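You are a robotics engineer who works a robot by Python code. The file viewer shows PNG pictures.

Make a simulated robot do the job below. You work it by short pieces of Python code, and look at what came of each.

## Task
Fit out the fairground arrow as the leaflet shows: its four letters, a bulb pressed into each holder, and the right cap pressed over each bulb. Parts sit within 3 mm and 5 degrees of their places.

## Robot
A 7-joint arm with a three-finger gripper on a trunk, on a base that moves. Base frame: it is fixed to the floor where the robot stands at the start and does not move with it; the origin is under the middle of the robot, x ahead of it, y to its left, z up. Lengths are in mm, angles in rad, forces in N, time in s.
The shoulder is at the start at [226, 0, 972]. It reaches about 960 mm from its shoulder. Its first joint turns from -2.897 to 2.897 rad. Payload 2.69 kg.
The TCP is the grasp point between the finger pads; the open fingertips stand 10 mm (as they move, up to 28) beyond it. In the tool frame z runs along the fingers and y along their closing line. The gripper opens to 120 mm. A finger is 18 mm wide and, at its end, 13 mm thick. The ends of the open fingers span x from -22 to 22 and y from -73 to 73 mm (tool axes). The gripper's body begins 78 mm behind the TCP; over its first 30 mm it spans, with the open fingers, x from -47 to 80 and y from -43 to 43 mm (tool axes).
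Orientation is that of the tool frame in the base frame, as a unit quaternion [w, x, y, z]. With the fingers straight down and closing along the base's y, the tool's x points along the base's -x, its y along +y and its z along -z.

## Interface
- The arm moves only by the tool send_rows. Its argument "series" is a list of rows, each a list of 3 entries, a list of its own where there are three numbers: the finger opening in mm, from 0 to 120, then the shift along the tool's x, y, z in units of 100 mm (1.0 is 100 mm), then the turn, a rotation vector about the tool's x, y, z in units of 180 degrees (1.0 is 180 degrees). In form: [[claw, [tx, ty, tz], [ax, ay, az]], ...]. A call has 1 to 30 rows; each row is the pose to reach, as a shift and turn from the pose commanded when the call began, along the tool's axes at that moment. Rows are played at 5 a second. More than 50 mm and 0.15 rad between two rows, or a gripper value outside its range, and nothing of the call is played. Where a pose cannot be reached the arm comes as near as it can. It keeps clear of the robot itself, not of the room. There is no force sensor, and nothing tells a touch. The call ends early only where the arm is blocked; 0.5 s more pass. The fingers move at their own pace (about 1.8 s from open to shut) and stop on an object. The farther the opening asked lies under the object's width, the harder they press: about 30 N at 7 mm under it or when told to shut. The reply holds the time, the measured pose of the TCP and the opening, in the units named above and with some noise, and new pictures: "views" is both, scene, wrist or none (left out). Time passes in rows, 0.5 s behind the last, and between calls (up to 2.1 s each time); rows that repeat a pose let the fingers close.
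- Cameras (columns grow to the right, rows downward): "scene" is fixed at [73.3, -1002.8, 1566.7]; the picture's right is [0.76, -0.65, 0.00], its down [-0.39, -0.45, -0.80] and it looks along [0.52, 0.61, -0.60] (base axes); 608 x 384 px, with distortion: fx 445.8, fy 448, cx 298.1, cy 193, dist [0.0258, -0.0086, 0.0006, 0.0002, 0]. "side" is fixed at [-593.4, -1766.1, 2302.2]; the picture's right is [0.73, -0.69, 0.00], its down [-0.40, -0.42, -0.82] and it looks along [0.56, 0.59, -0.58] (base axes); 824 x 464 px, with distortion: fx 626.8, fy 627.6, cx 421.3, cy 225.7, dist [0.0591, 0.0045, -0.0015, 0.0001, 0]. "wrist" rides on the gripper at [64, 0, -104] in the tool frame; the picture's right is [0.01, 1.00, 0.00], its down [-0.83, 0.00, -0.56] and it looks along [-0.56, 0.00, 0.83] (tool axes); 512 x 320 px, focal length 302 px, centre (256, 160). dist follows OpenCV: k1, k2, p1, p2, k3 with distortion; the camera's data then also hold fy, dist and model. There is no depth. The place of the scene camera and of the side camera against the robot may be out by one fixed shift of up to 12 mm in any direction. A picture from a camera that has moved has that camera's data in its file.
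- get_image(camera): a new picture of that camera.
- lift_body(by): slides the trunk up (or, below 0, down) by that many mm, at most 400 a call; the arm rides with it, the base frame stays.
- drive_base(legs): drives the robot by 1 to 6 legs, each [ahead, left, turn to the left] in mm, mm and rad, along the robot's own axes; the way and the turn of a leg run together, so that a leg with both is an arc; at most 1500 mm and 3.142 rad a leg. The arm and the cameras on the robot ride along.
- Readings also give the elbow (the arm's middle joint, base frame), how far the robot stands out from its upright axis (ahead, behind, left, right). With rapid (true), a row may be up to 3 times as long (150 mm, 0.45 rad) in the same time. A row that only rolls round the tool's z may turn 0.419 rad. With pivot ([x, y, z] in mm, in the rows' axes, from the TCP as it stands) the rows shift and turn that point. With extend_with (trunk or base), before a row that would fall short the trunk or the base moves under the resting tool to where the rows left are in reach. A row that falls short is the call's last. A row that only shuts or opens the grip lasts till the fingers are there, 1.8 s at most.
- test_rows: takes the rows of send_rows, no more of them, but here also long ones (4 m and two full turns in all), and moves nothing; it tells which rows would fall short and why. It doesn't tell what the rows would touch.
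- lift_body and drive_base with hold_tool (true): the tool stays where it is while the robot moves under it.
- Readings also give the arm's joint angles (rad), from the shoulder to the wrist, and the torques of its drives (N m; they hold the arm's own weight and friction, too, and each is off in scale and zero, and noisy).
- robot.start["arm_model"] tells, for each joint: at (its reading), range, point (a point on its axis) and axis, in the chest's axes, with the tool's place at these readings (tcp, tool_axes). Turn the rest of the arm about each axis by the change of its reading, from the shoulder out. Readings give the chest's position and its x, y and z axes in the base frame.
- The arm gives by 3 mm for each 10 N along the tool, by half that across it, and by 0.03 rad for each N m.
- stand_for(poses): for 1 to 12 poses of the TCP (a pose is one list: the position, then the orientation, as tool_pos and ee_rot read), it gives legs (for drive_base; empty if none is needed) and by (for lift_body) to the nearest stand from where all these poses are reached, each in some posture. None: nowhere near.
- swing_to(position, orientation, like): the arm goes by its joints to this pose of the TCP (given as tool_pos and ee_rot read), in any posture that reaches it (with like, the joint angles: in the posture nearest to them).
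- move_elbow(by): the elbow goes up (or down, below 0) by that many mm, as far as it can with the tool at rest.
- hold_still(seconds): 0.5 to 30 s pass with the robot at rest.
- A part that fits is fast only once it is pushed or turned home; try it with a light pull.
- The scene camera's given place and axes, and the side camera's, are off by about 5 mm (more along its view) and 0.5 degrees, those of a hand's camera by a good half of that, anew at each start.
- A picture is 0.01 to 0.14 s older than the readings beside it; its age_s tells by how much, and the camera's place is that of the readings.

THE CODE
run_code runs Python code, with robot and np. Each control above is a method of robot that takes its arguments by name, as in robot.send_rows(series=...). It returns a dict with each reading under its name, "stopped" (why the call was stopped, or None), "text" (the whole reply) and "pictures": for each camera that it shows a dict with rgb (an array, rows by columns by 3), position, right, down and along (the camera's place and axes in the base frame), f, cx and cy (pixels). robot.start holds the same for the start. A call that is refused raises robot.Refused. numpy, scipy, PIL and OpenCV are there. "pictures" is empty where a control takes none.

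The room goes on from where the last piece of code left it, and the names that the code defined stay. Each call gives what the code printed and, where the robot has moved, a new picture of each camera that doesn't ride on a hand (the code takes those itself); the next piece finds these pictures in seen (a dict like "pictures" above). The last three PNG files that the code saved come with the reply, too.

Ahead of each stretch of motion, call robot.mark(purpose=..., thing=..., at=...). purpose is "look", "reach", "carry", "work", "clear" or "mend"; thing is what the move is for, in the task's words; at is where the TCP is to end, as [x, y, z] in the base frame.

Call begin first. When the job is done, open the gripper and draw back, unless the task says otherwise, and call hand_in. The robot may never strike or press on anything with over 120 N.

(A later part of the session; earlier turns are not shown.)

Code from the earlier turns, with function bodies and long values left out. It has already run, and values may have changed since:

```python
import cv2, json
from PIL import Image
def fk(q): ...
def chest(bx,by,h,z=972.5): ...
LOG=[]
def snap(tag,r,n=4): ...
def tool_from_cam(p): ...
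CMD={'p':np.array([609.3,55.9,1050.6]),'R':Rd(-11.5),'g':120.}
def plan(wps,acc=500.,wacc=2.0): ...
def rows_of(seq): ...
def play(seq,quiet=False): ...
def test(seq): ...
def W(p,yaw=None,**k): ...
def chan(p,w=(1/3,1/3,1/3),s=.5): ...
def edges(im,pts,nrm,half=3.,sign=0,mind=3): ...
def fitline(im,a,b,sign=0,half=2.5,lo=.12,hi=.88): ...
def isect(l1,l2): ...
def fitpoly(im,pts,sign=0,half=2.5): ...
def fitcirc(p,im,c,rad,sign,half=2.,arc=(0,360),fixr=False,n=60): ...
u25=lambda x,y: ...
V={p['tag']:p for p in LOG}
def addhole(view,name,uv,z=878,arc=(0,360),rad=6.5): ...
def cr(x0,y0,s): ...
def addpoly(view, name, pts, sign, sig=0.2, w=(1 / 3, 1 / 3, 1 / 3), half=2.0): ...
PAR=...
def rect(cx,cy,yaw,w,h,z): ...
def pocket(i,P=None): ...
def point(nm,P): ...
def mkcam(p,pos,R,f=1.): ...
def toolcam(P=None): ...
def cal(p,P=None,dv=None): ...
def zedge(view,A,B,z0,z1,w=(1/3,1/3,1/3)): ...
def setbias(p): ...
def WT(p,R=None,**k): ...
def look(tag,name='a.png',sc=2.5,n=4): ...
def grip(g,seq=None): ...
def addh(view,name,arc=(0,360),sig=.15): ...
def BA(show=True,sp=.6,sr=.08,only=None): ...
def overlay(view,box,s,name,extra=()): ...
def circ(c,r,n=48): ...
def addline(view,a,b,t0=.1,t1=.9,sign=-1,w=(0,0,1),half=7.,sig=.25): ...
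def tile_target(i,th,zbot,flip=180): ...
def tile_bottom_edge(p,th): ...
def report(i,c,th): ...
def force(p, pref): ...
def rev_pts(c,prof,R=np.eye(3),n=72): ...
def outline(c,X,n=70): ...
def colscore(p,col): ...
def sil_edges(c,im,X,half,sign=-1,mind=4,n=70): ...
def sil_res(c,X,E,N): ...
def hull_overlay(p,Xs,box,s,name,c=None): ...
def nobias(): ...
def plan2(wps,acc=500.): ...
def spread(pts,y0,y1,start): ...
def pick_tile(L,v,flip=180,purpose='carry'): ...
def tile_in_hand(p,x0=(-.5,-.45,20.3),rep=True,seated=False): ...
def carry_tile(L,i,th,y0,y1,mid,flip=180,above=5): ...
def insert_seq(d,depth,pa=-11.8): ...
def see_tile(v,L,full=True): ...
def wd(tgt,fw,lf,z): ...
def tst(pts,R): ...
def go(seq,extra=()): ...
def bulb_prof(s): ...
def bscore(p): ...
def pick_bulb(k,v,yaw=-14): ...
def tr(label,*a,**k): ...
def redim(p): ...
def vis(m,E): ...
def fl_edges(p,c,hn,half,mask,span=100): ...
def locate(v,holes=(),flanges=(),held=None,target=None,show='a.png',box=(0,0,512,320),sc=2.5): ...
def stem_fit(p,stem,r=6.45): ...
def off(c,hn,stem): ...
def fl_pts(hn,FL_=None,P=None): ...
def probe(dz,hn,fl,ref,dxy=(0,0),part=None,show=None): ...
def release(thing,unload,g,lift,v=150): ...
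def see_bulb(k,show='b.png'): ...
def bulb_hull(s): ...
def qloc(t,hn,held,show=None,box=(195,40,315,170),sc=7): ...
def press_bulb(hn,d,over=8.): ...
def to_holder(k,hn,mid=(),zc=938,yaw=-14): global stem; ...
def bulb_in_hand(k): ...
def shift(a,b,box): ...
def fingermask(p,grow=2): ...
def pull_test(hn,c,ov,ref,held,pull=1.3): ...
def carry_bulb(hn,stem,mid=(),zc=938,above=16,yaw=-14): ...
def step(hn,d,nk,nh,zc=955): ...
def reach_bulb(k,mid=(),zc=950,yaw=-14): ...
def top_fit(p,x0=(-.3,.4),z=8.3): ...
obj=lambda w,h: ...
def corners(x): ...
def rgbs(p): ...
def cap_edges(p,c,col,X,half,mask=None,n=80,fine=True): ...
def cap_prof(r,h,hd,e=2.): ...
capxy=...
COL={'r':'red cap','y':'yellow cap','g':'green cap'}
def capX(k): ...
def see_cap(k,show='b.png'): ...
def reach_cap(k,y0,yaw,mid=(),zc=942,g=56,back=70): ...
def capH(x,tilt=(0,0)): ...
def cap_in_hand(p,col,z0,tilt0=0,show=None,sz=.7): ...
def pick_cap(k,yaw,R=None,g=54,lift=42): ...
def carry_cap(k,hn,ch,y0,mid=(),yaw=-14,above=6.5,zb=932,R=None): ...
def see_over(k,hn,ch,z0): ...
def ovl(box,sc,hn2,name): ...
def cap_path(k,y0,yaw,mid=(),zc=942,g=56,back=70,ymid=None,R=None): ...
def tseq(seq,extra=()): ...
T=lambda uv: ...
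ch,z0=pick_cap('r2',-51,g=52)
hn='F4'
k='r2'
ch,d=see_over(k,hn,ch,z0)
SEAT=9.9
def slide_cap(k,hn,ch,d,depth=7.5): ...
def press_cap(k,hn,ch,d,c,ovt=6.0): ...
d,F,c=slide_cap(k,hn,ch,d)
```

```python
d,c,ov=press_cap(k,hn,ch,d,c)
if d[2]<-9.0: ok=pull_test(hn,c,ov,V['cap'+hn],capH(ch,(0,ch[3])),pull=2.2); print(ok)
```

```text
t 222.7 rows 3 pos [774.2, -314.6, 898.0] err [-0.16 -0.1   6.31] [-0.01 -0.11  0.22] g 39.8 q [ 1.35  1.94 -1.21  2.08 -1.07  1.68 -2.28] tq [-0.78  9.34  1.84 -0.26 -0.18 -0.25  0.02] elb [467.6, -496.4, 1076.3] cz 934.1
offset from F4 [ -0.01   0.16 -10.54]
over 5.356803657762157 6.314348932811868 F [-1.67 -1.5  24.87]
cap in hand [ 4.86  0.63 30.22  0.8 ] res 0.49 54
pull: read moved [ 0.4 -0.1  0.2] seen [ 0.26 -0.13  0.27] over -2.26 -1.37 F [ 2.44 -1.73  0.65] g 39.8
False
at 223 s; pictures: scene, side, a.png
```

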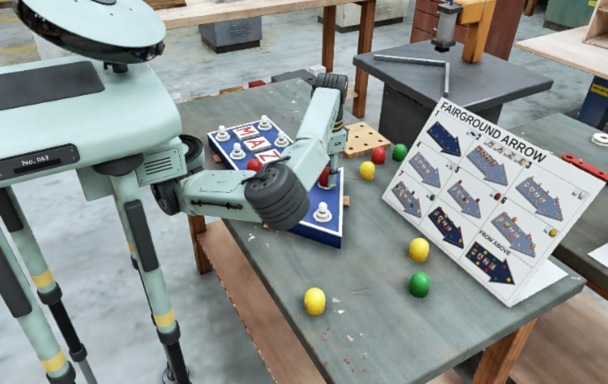

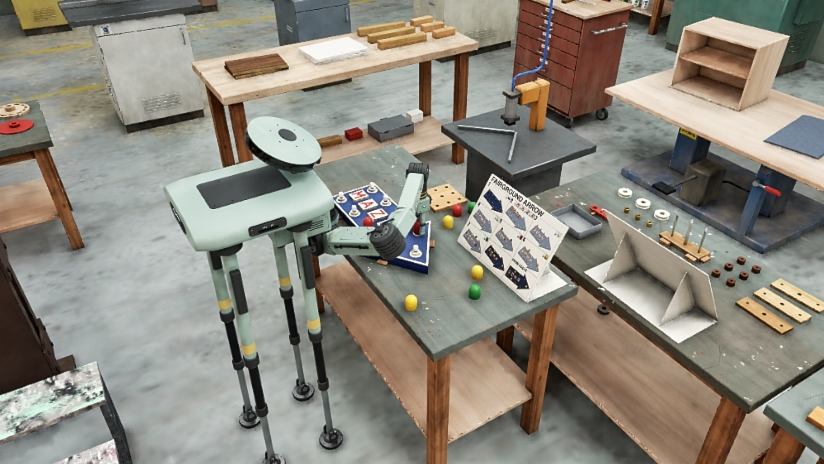

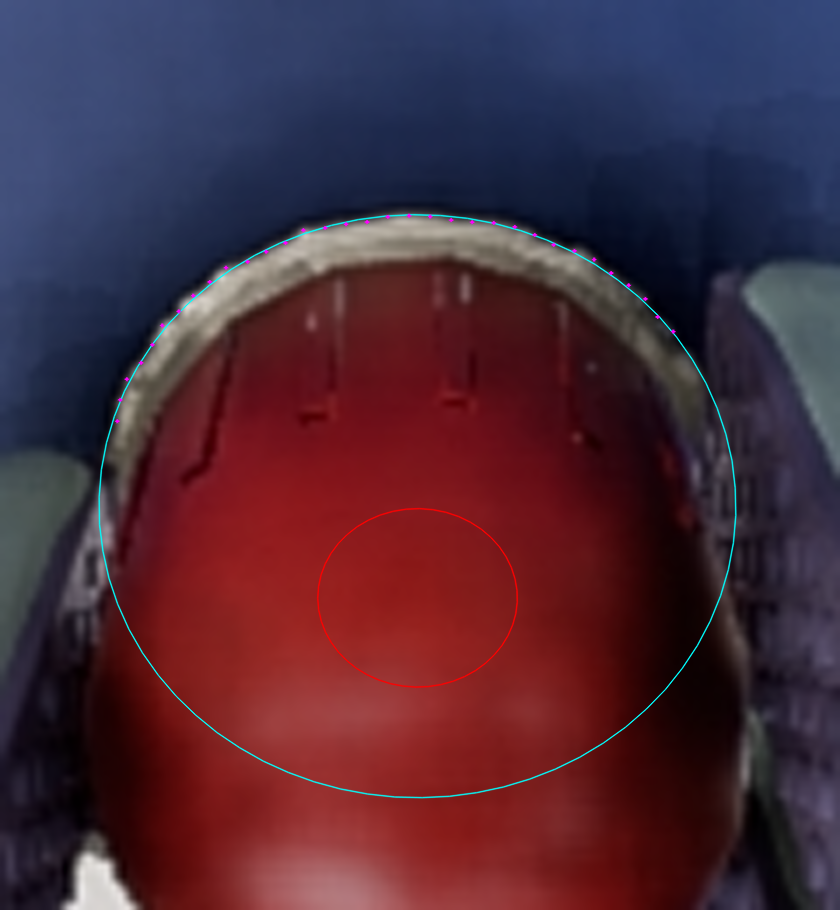

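```python
held=capH(ch,(0,ch[3]))
P=CMD['p']+[0,0,1.2]; r=play([(P,CMD['R'],0)])
p=look('pull2'+hn,None); c2=qloc('pull2'+hn,hn,held,show='a.png'); off(c2,hn,ch[:3]); print(force(p,V['cap'+hn]),force(p,V['cm'+hn]), p['tp']-V['pull'+hn]['tp'], p['tp'][2]-CMD['p'][2])
ims=[cv2.resize(V[t+hn]['rgb'][50:200,195:315],None,fx=3.5,fy=3.5,interpolation=cv2.INTER_CUBIC) for t in ('cm','pr','pull','pull2')]
Image.fromarray(np.hstack(ims)).save('b.png')
```

```text
t 223.8 rows 1 pos [774.5, -314.7, 898.2] err [ 0.14 -0.2  -2.57] [ 0.2  -0.26  0.11] g 39.8 q [ 1.36  1.94 -1.2   2.08 -1.07  1.69 -2.28] tq [ 0.51 14.08 10.84 -4.46  0.73  0.99 -0.02] elb [471.0, -494.7, 1075.3] cz 933.2
offset from F4 [  0.26  -0.06 -10.24]
[ 4.38 -0.44 -5.56] [ 5.71 -0.03 -8.75] [-0.1  0.   0. ] -2.571227362475156
at 224 s; pictures: scene, side, a.png, b.png
```

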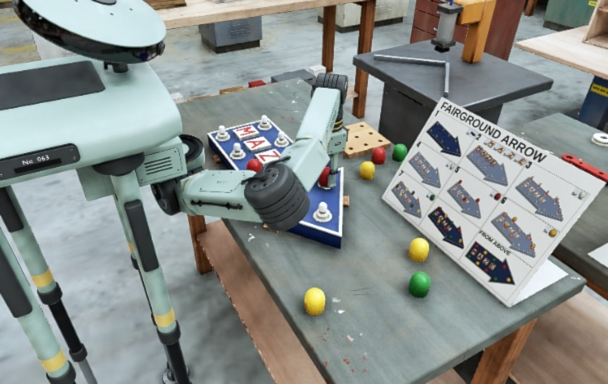

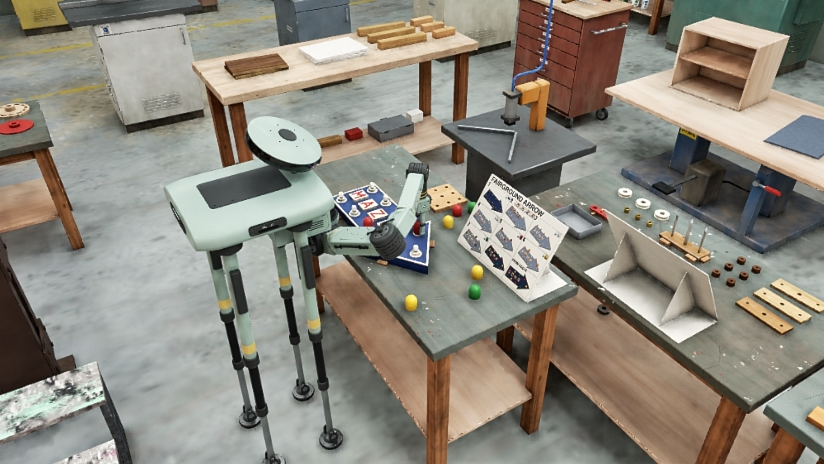

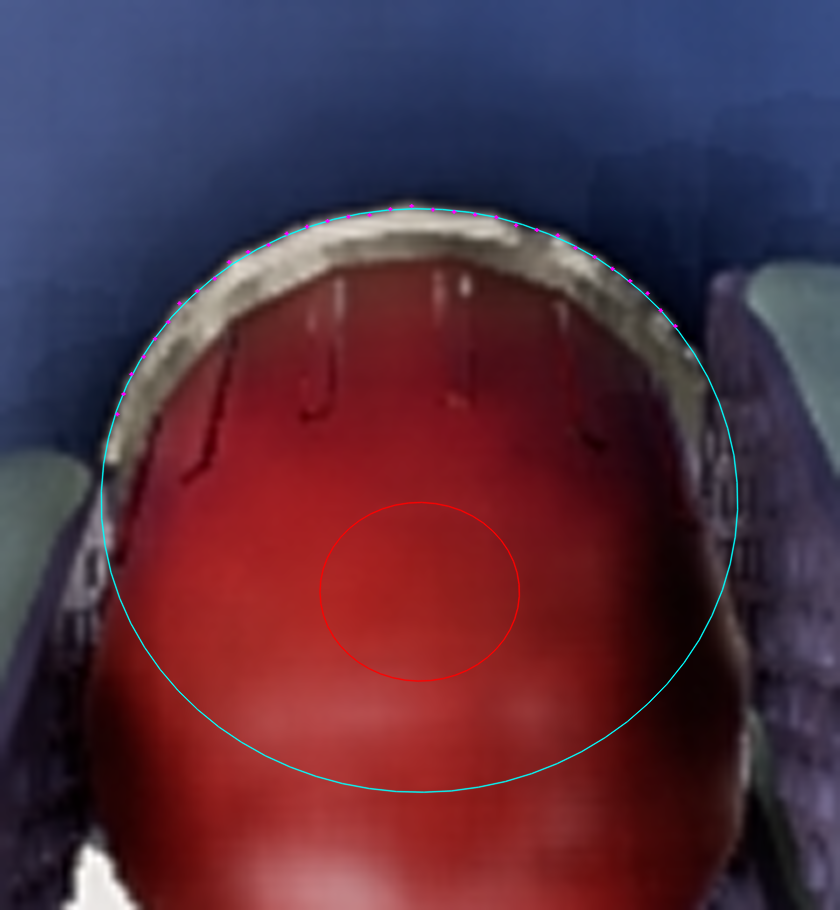

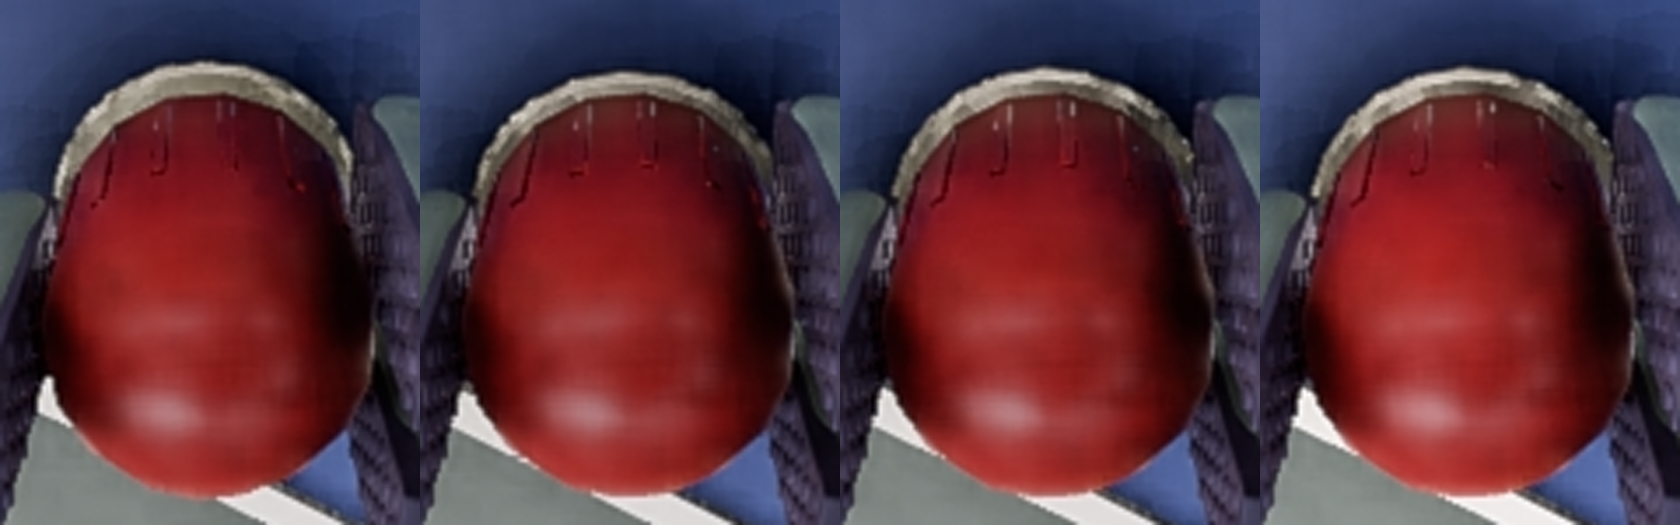

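```python
release('red cap',-2.3,54,47); p=look('relF4','a.png')
k='r3'; ok=reach_cap(k,-14,-14,zc=944,g=54); print(ok)
```

```text
t 225.4 rows 5 pos [773.4, -311.7, 945.6] err [-0.96  2.8   0.13] [ 0.2  -0.26  0.11] g 54.3 q [ 1.35  2.   -1.13  2.   -0.99  1.75 -2.3 ] tq [-0.71 13.18  8.95 -5.11 -0.02  0.05  0.03] elb [466.2, -486.0, 1094.5] cz 932.9
t 227.5 rows 8 pos [1018.1, -286.2, 899.2] err [ 1.39  2.95 -2.8 ] [0.   0.   0.11] g 54.3 q [ 0.65  1.94 -1.53  1.21 -1.24  1.74 -2.5 ] tq [ 0.1  21.08  9.59 -2.72 -0.09 -0.09 -0.04] elb [679.5, -394.5, 1061.5] cz 933.3
cap r3 view shift [-3.03  0.01  0.03] res 0.37 69
True
at 227 s; pictures: scene, side, a.png, b.png
```

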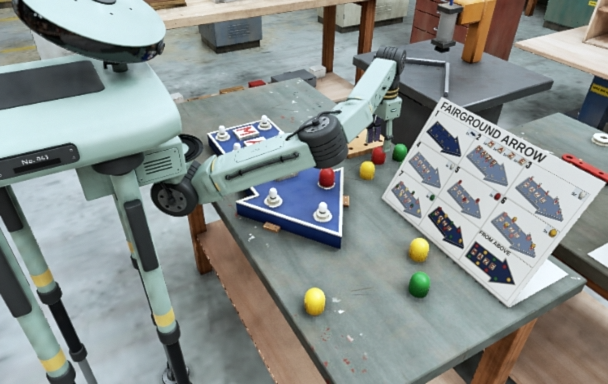

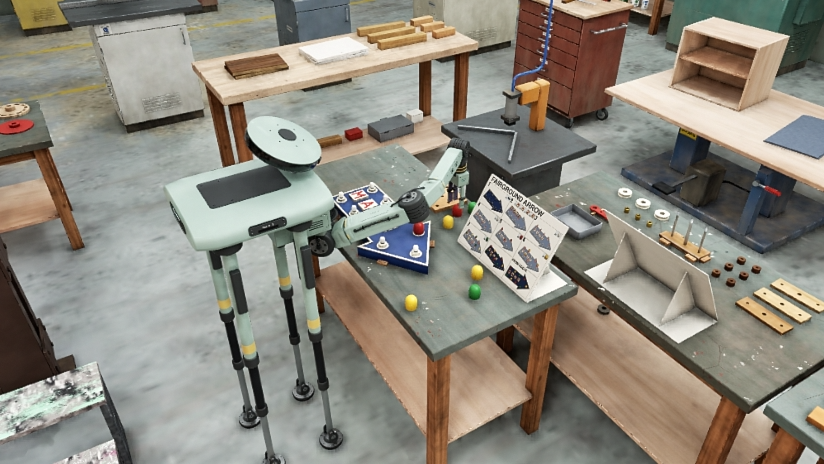

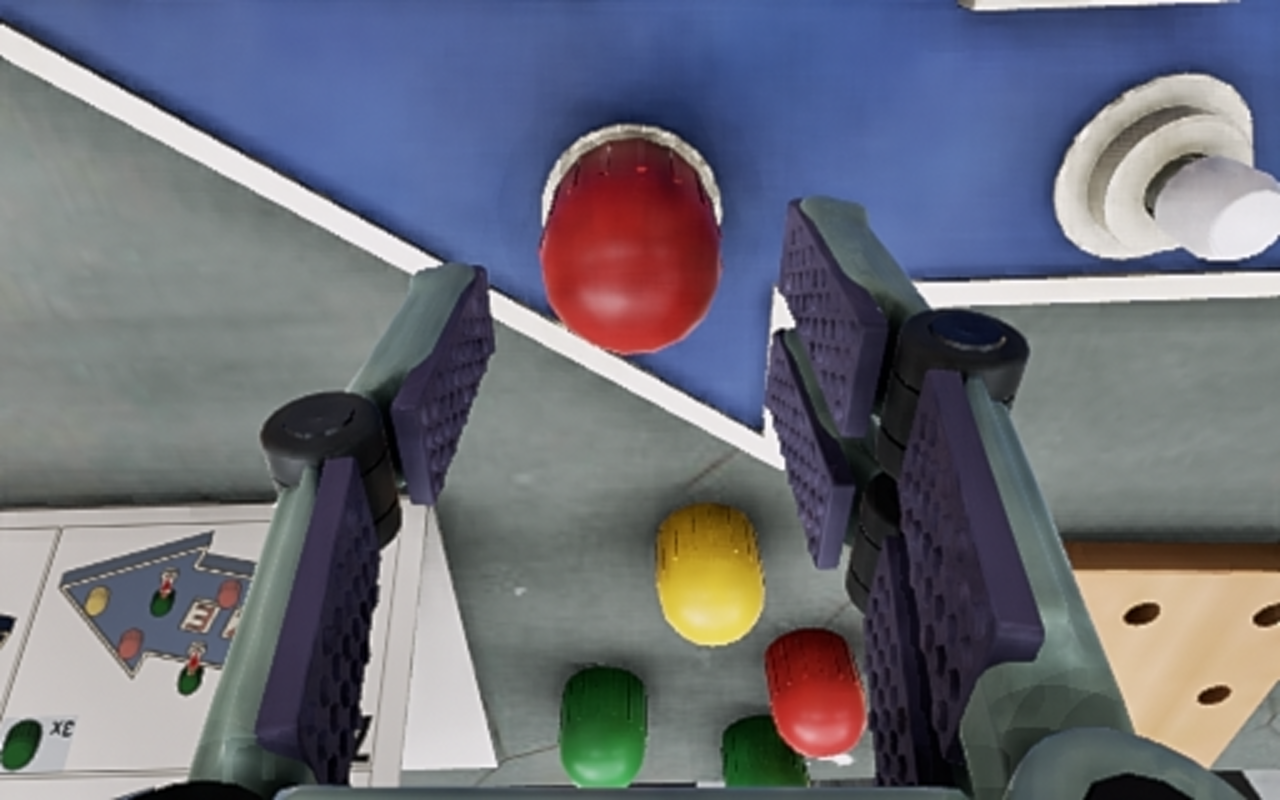

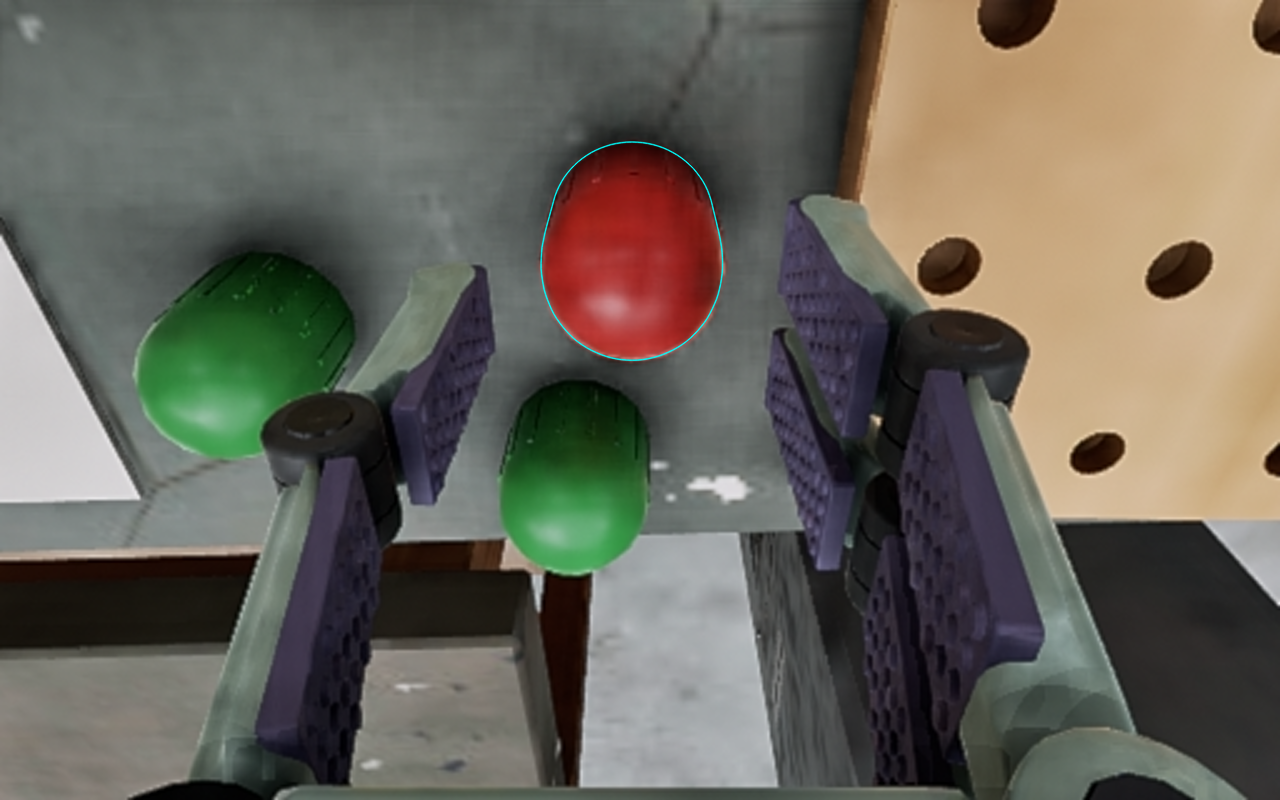

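```python
def refine_cap(k):
    capxy[k]=np.array(capxy[k],float)-.85*PAR['vhov'+k][:2]; return see_cap(k,show=None)
refine_cap(k); print(capxy[k])
ch,z0=pick_cap(k,-14,g=54)
hn='F1'; carry_cap(k,hn,ch,-14,above=7.5); ch,d=see_over(k,hn,ch,z0)
```

```text
cap r3 view shift [-0.46 -0.    0.03] res 0.32 69
[1019.29 -289.16]
true TCP [1017.12 -288.09  898.76] bias [ 0.41  1.06 -3.24] [ 0.04 -0.12 -0.16]
t 229.6 rows 5 pos [1018.8, -288.3, 854.4] err [-0.18  1.66 -2.22] [-0.03 -0.23 -0.01] g 39.2 q [ 0.67  1.88 -1.56  1.27 -1.28  1.67 -2.48] tq [-0.66 20.98  9.56 -2.59  0.01  0.06 -0.02] elb [678.7, -401.8, 1042.9] cz 933.3
z0 34.26006039110871
cap in hand [ 0.69  0.66 34.03  0.15] res 0.29 47
t 230.8 rows 4 pos [1020.4, -288.5, 898.3] err [ 1.42  1.46 -0.32] [ 0.1  -0.13 -0.01] g 39.2 q [ 0.64  1.93 -1.52  1.2  -1.25  1.74 -2.51] tq [-0.57 21.62  9.45 -2.62 -0.02  0.05 -0.01] elb [682.5, -394.3, 1059.3] cz 933.3
cap in hand [ 0.52  0.61 34.17  0.03] res 0.25 56
t 233.8 rows 13 pos [844.0, 50.9, 912.9] err [-0.35  0.96 -1.42] [ 0.1  -0.13 -0.01] g 39.2 q [ 0.29  1.98 -1.34  1.76 -1.12  1.7  -1.55] tq [ 0.24 15.97 10.27 -3.79  0.04  0.01 -0.02] elb [733.2, -286.6, 1083.7] cz 933.1
cap in hand [ 0.53  0.81 34.47 -0.08] res 0.35 58
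view shift [ 1.22  0.72  1.07  0.   -0.01 -0.27] {'F1': (39, np.float64(0.19)), 'F2': (46, np.float64(0.11))} []
true TCP [844.04  50.66 912.69] bias [-0.31  0.72 -1.63] [-0.02 -0.2  -0.39]
offset from F1 [-0.16  0.8   5.72]
at 234 s; pictures: scene, side, a.png, b.png
```

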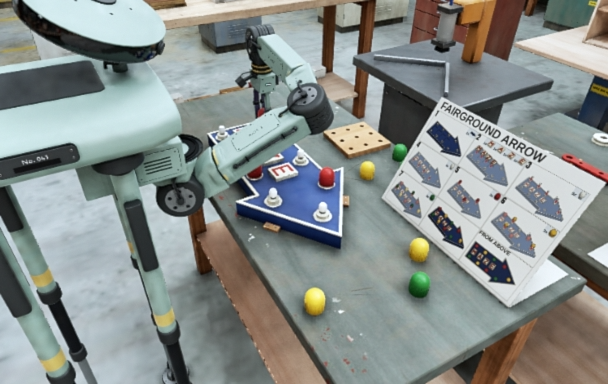

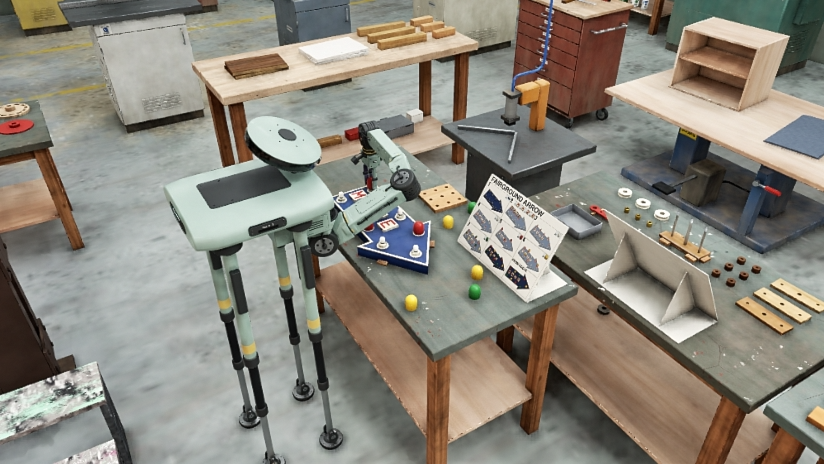

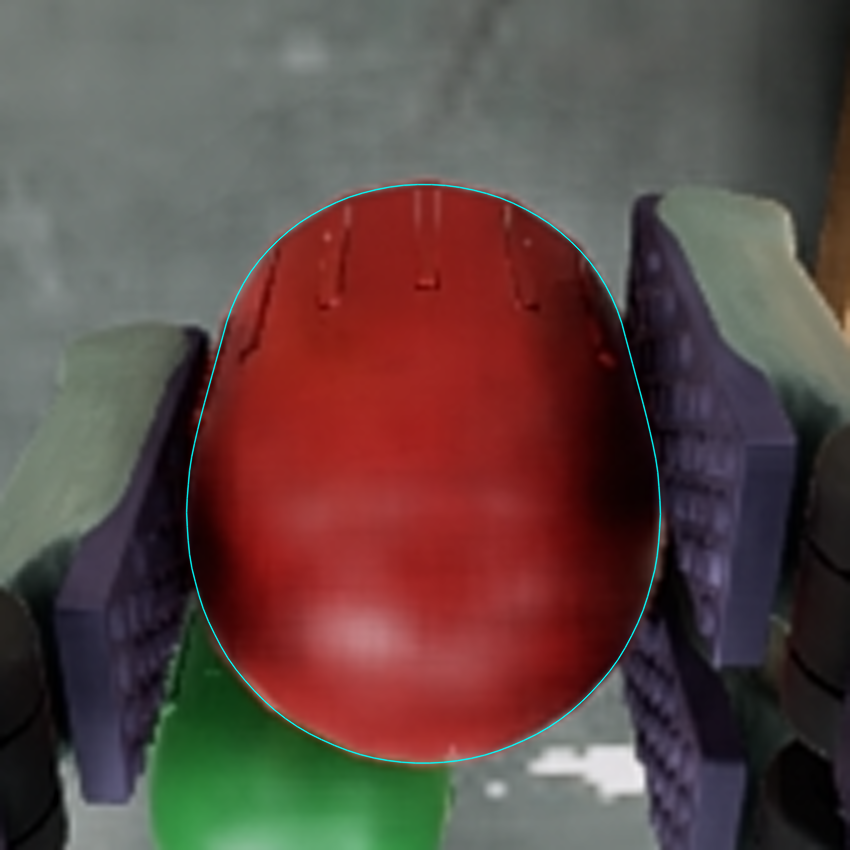

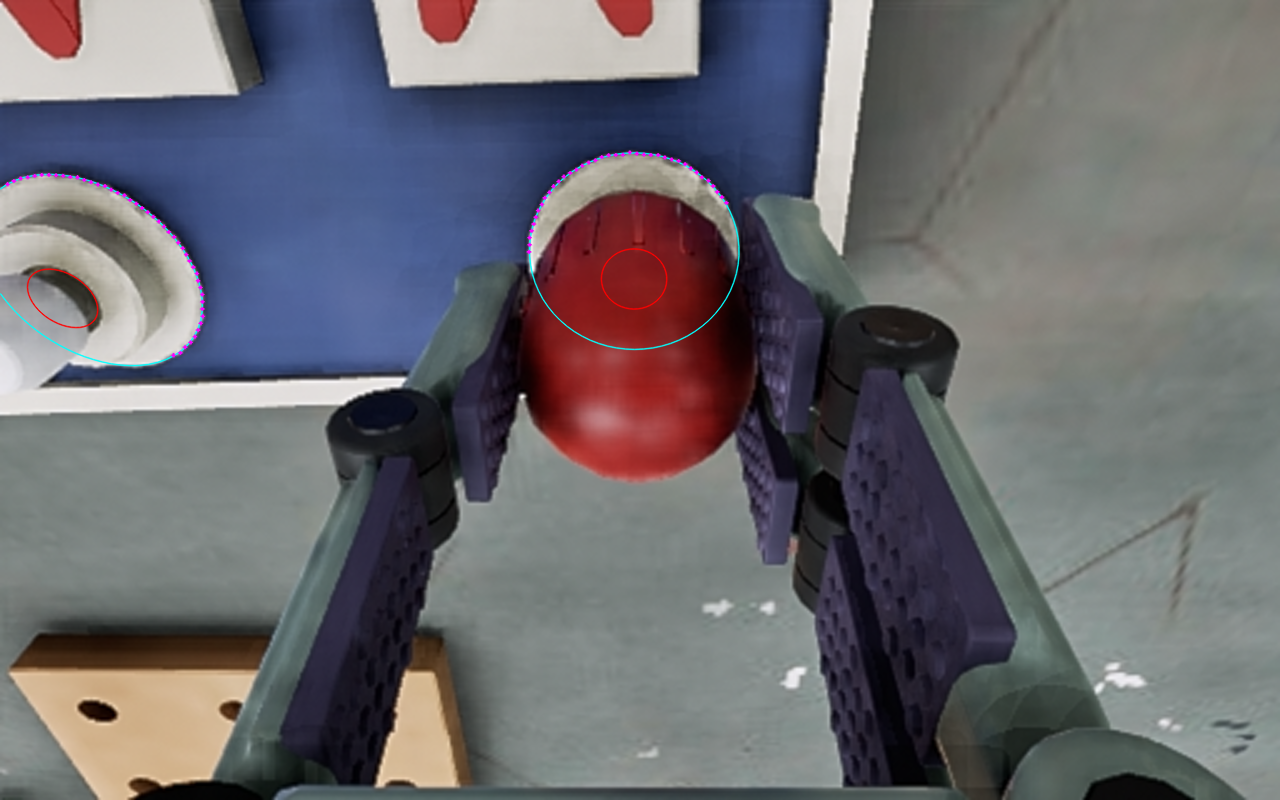

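```python
def pull_cap(hn,ch,c):
    P=CMD['p']; R=CMD['R']; a=V['pr'+hn]; held=capH(ch,(0,ch[3])); Fz=force(a,V['cap'+hn])[2]
    up_=.6*(a['tp'][2]-P[2]+2.5)+.4*(Fz/3.33+1.2)
    r=play([(P+[0,0,up_-3],R,0),(P+[0,0,up_],R,0)],quiet=True); p=look('pull'+hn,None); c2=qloc('pull'+hn,hn,held,show='a.png')
    mv=p['tp']-a['tp']; F=force(p,V['cap'+hn]); print('pull: read moved',mv,'seen',c2['TP']-c['TP'],'over',round(p['tp'][2]-CMD['p'][2],2),'F',F,'g',r['grip_width']); off(c2,hn,ch[:3]); return mv,F
def fit_cap(k,hn,ch,d):
    d,F,c=slide_cap(k,hn,ch,d)
    if d[2]>-3.5 or F[2]>9: print('NOT ON'); return False
    d,c,ov=press_cap(k,hn,ch,d,c)
    if d[2]>-9.0: print('NOT HOME'); return False
    mv,F=pull_cap(hn,ch,c); return abs(mv[2])<.25 and F[2]<-1.5
print(fit_cap(k,hn,ch,d))
```

```text
t 234.8 rows 3 pos [843.5, 49.4, 899.9] err [-0.98  0.14 -1.2 ] [ 0.1  -0.13 -0.01] g 39.2 q [ 0.29  1.97 -1.35  1.78 -1.14  1.68 -1.54] tq [ 0.77 16.03 10.13 -3.53 -0.08 -0.14 -0.01] elb [735.0, -290.9, 1078.2] cz 933.1
offset from F1 [-0.13  0.45 -7.73]
F [0.   0.79 0.12] over -1.86
t 235.6 rows 3 pos [843.1, 49.6, 897.4] err [-1.47  0.66  6.33] [-0.03 -0.23 -0.01] g 39.2 q [ 0.29  1.96 -1.36  1.78 -1.14  1.68 -1.54] tq [-0.54 10.39  3.65 -0.43  0.24 -0.31 -0.05] elb [736.3, -291.4, 1076.0] cz 932.7
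offset from F1 [-0.1  -0.12 -9.32]
over 6.581143678677108 6.3285358955174615 F [ 0.99 -1.6  20.16]
cap in hand [ 5.57  0.83 29.16  0.81] res 0.34 54
pull: read moved [0.1 0.  0. ] seen [ 0.03  0.01 -0.02] over -1.87 F [0.65 0.25 0.54] g 39.2
offset from F1 [-0.11 -0.12 -9.34]
False
at 236 s; pictures: scene, side, a.png
```

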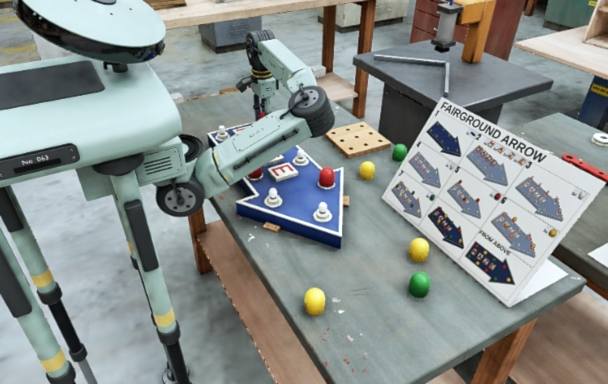

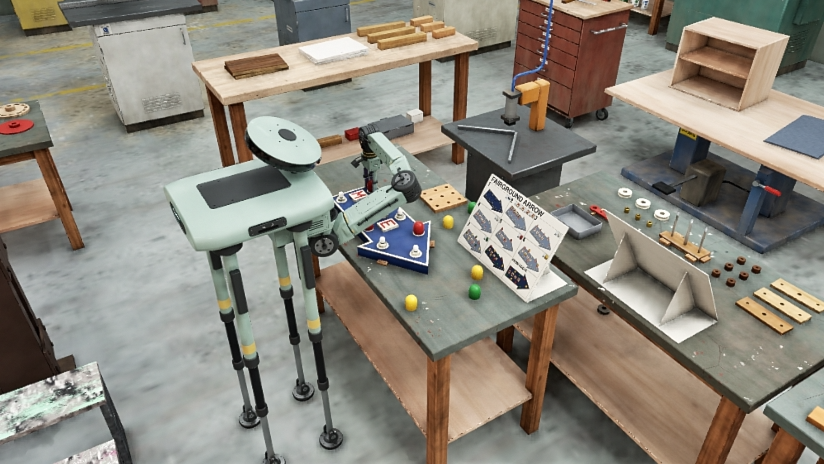

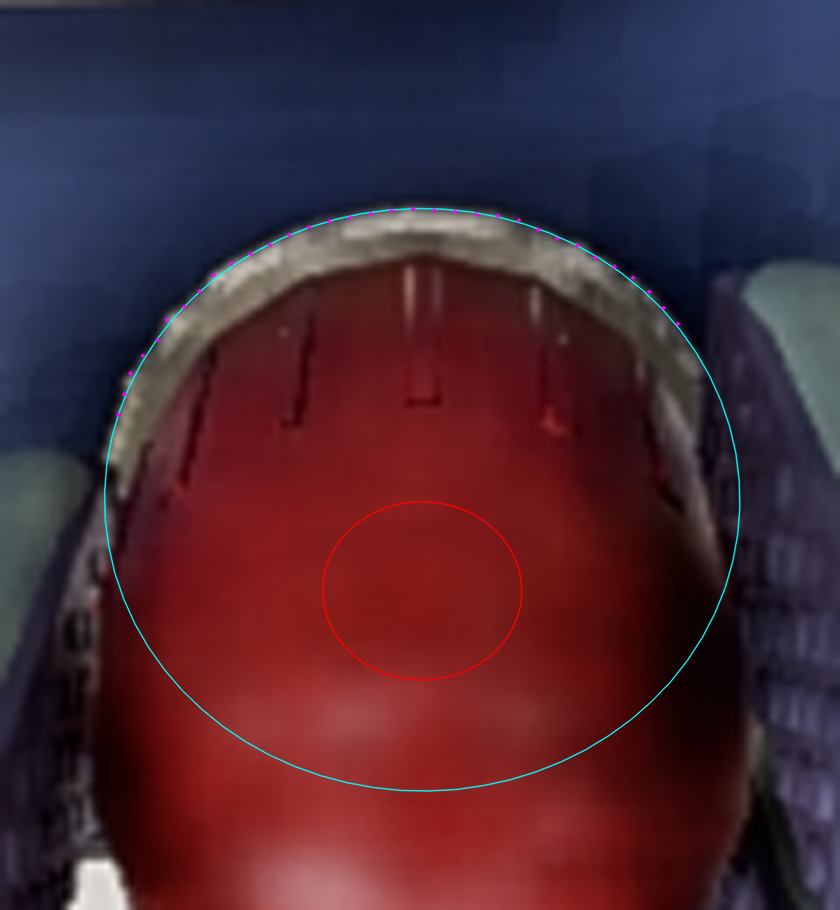

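```python
def pull_more(hn,ch,dz=1.2):
    a=LOG[-1]; r=play([(CMD['p']+[0,0,dz],CMD['R'],0)],quiet=True); p=look('pull2'+hn,None); F=force(p,V['cap'+hn]); mv=p['tp']-a['tp']
    print('more: moved',mv,'over',round(p['tp'][2]-CMD['p'][2],2),'F',F); return mv,F
mv,F=pull_more(hn,ch)
```

```text
more: moved [0. 0. 0.] over -3.07 F [-0.47 -0.69 -2.4 ]
at 237 s; pictures: scene, side
```

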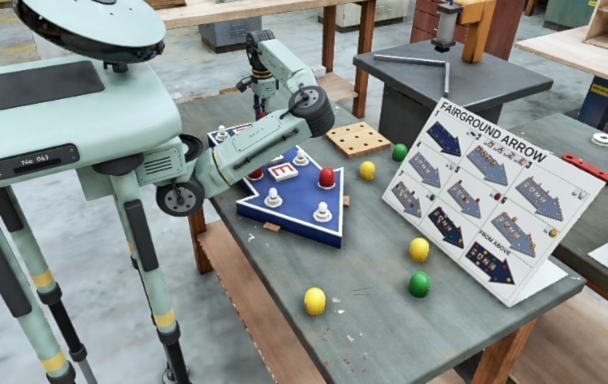

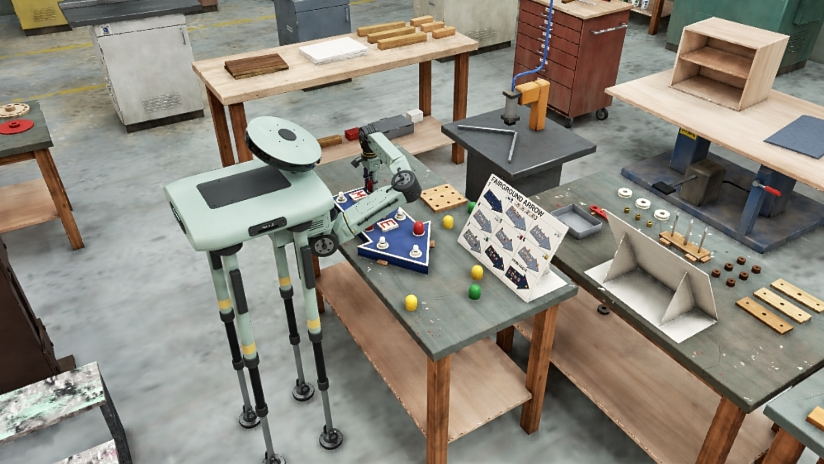

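```python
def pull_cap(hn,ch,c):
    P=CMD['p']; R=CMD['R']; a=V['pr'+hn]; held=capH(ch,(0,ch[3])); Fz=force(a,V['cap'+hn])[2]
    up_=a['tp'][2]-P[2]+2.8
    r=play([(P+[0,0,up_-3],R,0),(P+[0,0,up_],R,0)],quiet=True); p=look('pull'+hn,None); c2=qloc('pull'+hn,hn,held,show='a.png')
    mv=p['tp']-a['tp']; F=force(p,V['cap'+hn]); print('pull: read moved',mv,'seen',c2['TP']-c['TP'],'over',round(p['tp'][2]-CMD['p'][2],2),'F',F,'g',r['grip_width']); off(c2,hn,ch[:3]); return mv,F
release('red cap',-1.5,54,47); p=look('relF1','a.png')
k='y3'; ok=reach_cap(k,-14,-14,zc=944,g=54); print(ok)
```

```text
t 238.1 rows 5 pos [844.8, 49.7, 943.8] err [ 0.23  0.76 -2.17] [ 0.1  -0.13 -0.01] g 54.2 q [ 0.28  2.02 -1.29  1.71 -1.08  1.75 -1.57] tq [-0.76 16.05  9.5  -4.24 -0.05  0.05  0.02] elb [728.4, -284.0, 1096.9] cz 931.9
t 240.7 rows 11 pos [930.5, -320.1, 901.8] err [-0.95  0.74 -0.2 ] [ 0.1  -0.13 -0.01] g 54.2 q [ 0.91  1.83 -1.3   1.56 -1.31  1.83 -2.38] tq [ 0.17 19.29 10.31 -1.81 -0.15 -0.11  0.02] elb [614.6, -460.5, 1036.2] cz 932.0
cap y3 view shift [-1.65  0.04 -0.28] res 0.31 62
True
at 241 s; pictures: scene, side, a.png, b.png
```

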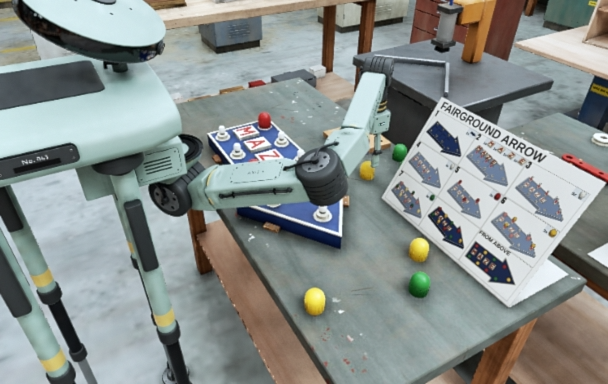

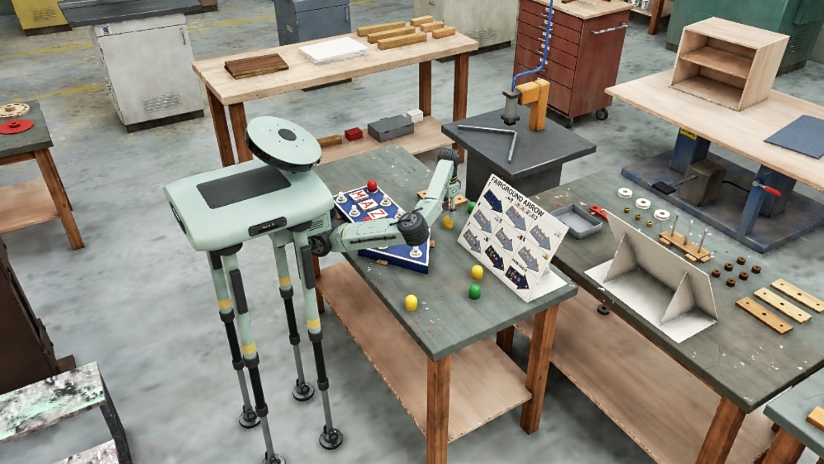

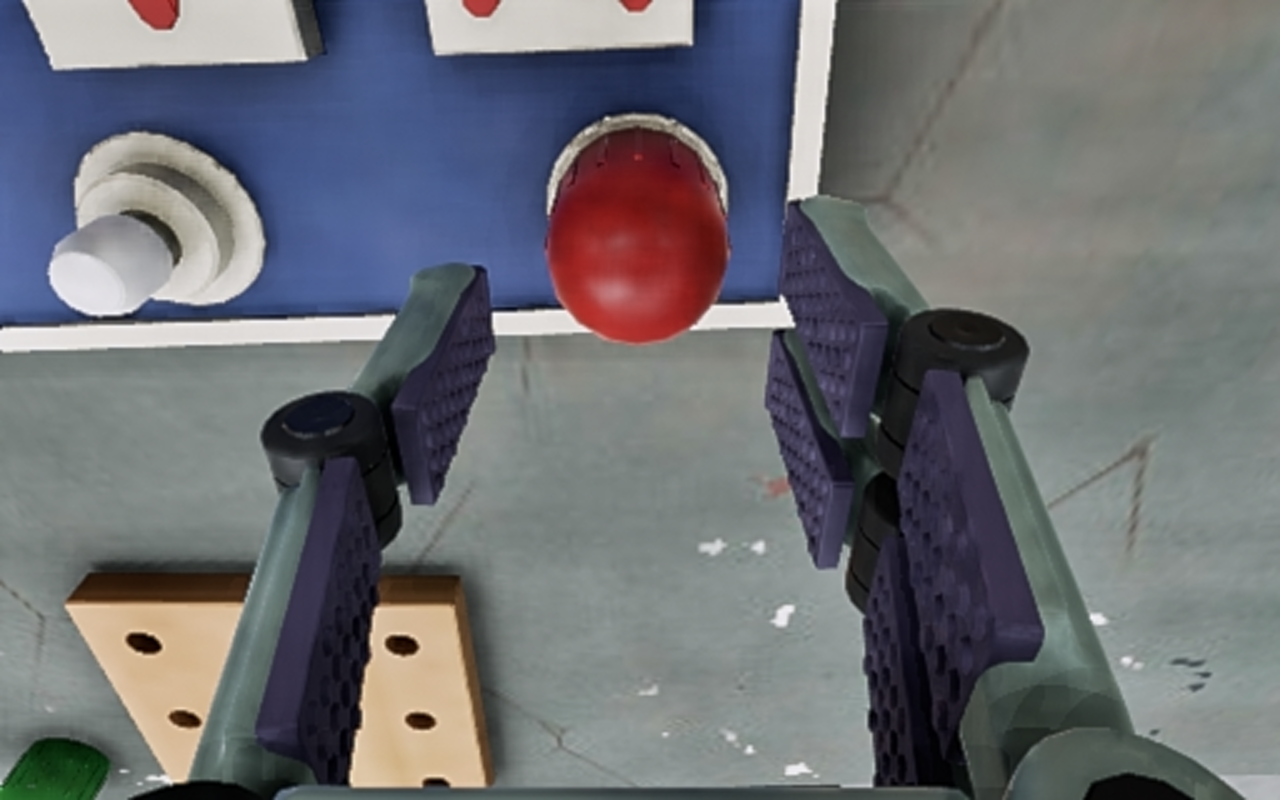

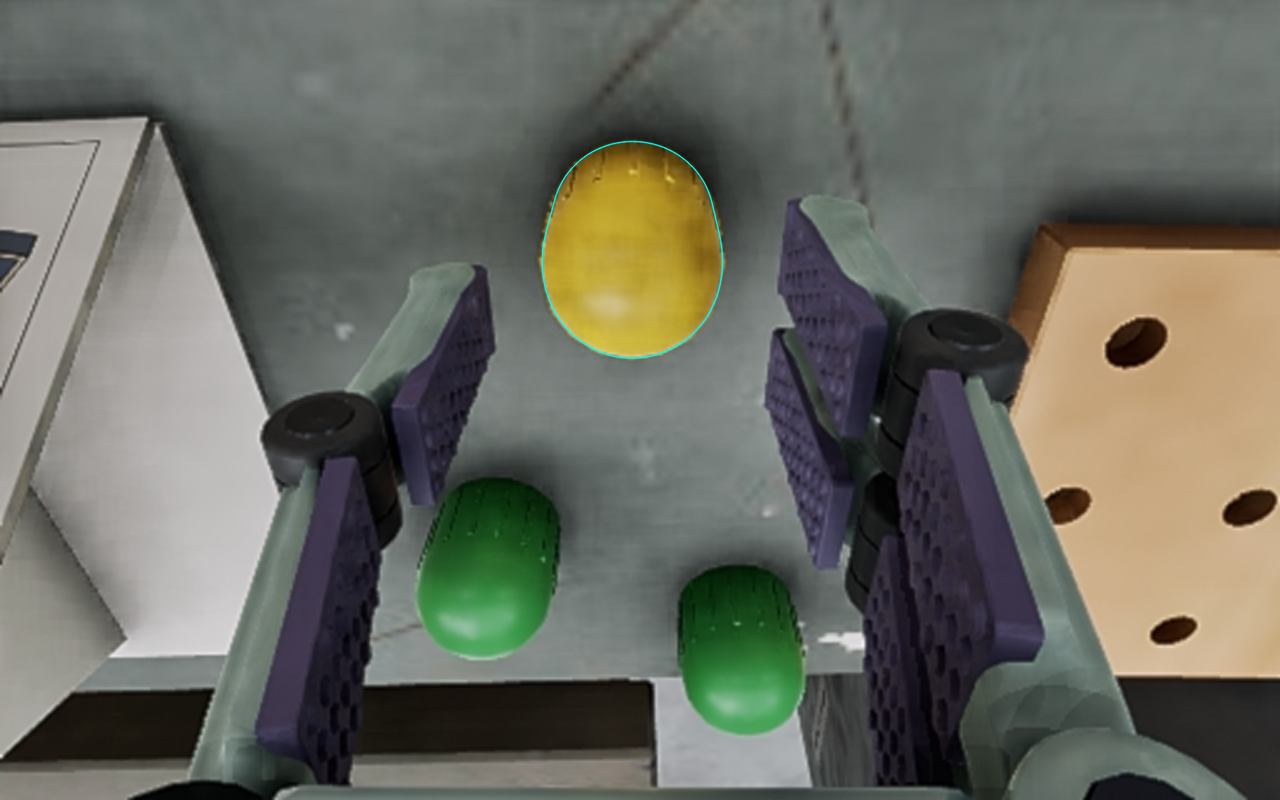

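```python
refine_cap(k); ch,z0=pick_cap(k,-14,g=54)
hn='F2'; carry_cap(k,hn,ch,-14,above=7.5); ch,d=see_over(k,hn,ch,z0)
```

```text
cap y3 view shift [-0.25 -0.01 -0.28] res 0.33 62
true TCP [ 930.33 -319.81  900.12] bias [-1.12  1.03 -1.88] [-0.02 -0.18 -0.16]
t 242.8 rows 5 pos [934.5, -320.7, 854.3] err [ 0.81  0.94 -1.64] [-0.03 -0.23 -0.01] g 39.1 q [ 0.93  1.78 -1.37  1.61 -1.35  1.76 -2.37] tq [-0.21 18.29 10.5  -1.75 -0.02  0.03 -0.05] elb [609.1, -465.8, 1015.5] cz 932.0
z0 34.58198752924113
cap in hand [ 0.77  0.65 34.04  0.23] res 0.22 48
t 244.0 rows 4 pos [934.2, -320.3, 897.5] err [ 0.51  1.34 -0.44] [-0.03 -0.23 -0.01] g 39.1 q [ 0.91  1.83 -1.32  1.55 -1.31  1.81 -2.39] tq [-0.9  19.24 10.87 -1.9   0.02  0.03 -0.03] elb [613.0, -460.4, 1036.3] cz 932.0
cap in hand [ 3.37  0.3  34.69 -0.05] res 0.28 12
t 246.7 rows 11 pos [821.7, -66.7, 912.1] err [-0.53  1.62 -2.73] [0.   0.   0.11] g 39.1 q [ 0.64  1.95 -1.22  1.97 -1.08  1.73 -1.67] tq [-0.21 13.51  9.15 -5.05 -0.71 -0.48  0.  ] elb [673.8, -386.2, 1074.0] cz 931.3
cap in hand [ 3.54  0.74 34.53 -0.05] res 0.32 26
view shift [ 0.63  0.85  0.35  0.13 -0.02 -0.09] {'F1': (47, np.float64(0.22)), 'F2': (41, np.float64(0.17)), 'F3': (47, np.float64(0.18))} []
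true TCP [821.   -67.04 912.99] bias [-1.23  1.27 -1.85] [-0.09  0.09 -0.18]
offset from F2 [-1.31  1.46  5.74]
at 247 s; pictures: scene, side, a.png, b.png
```

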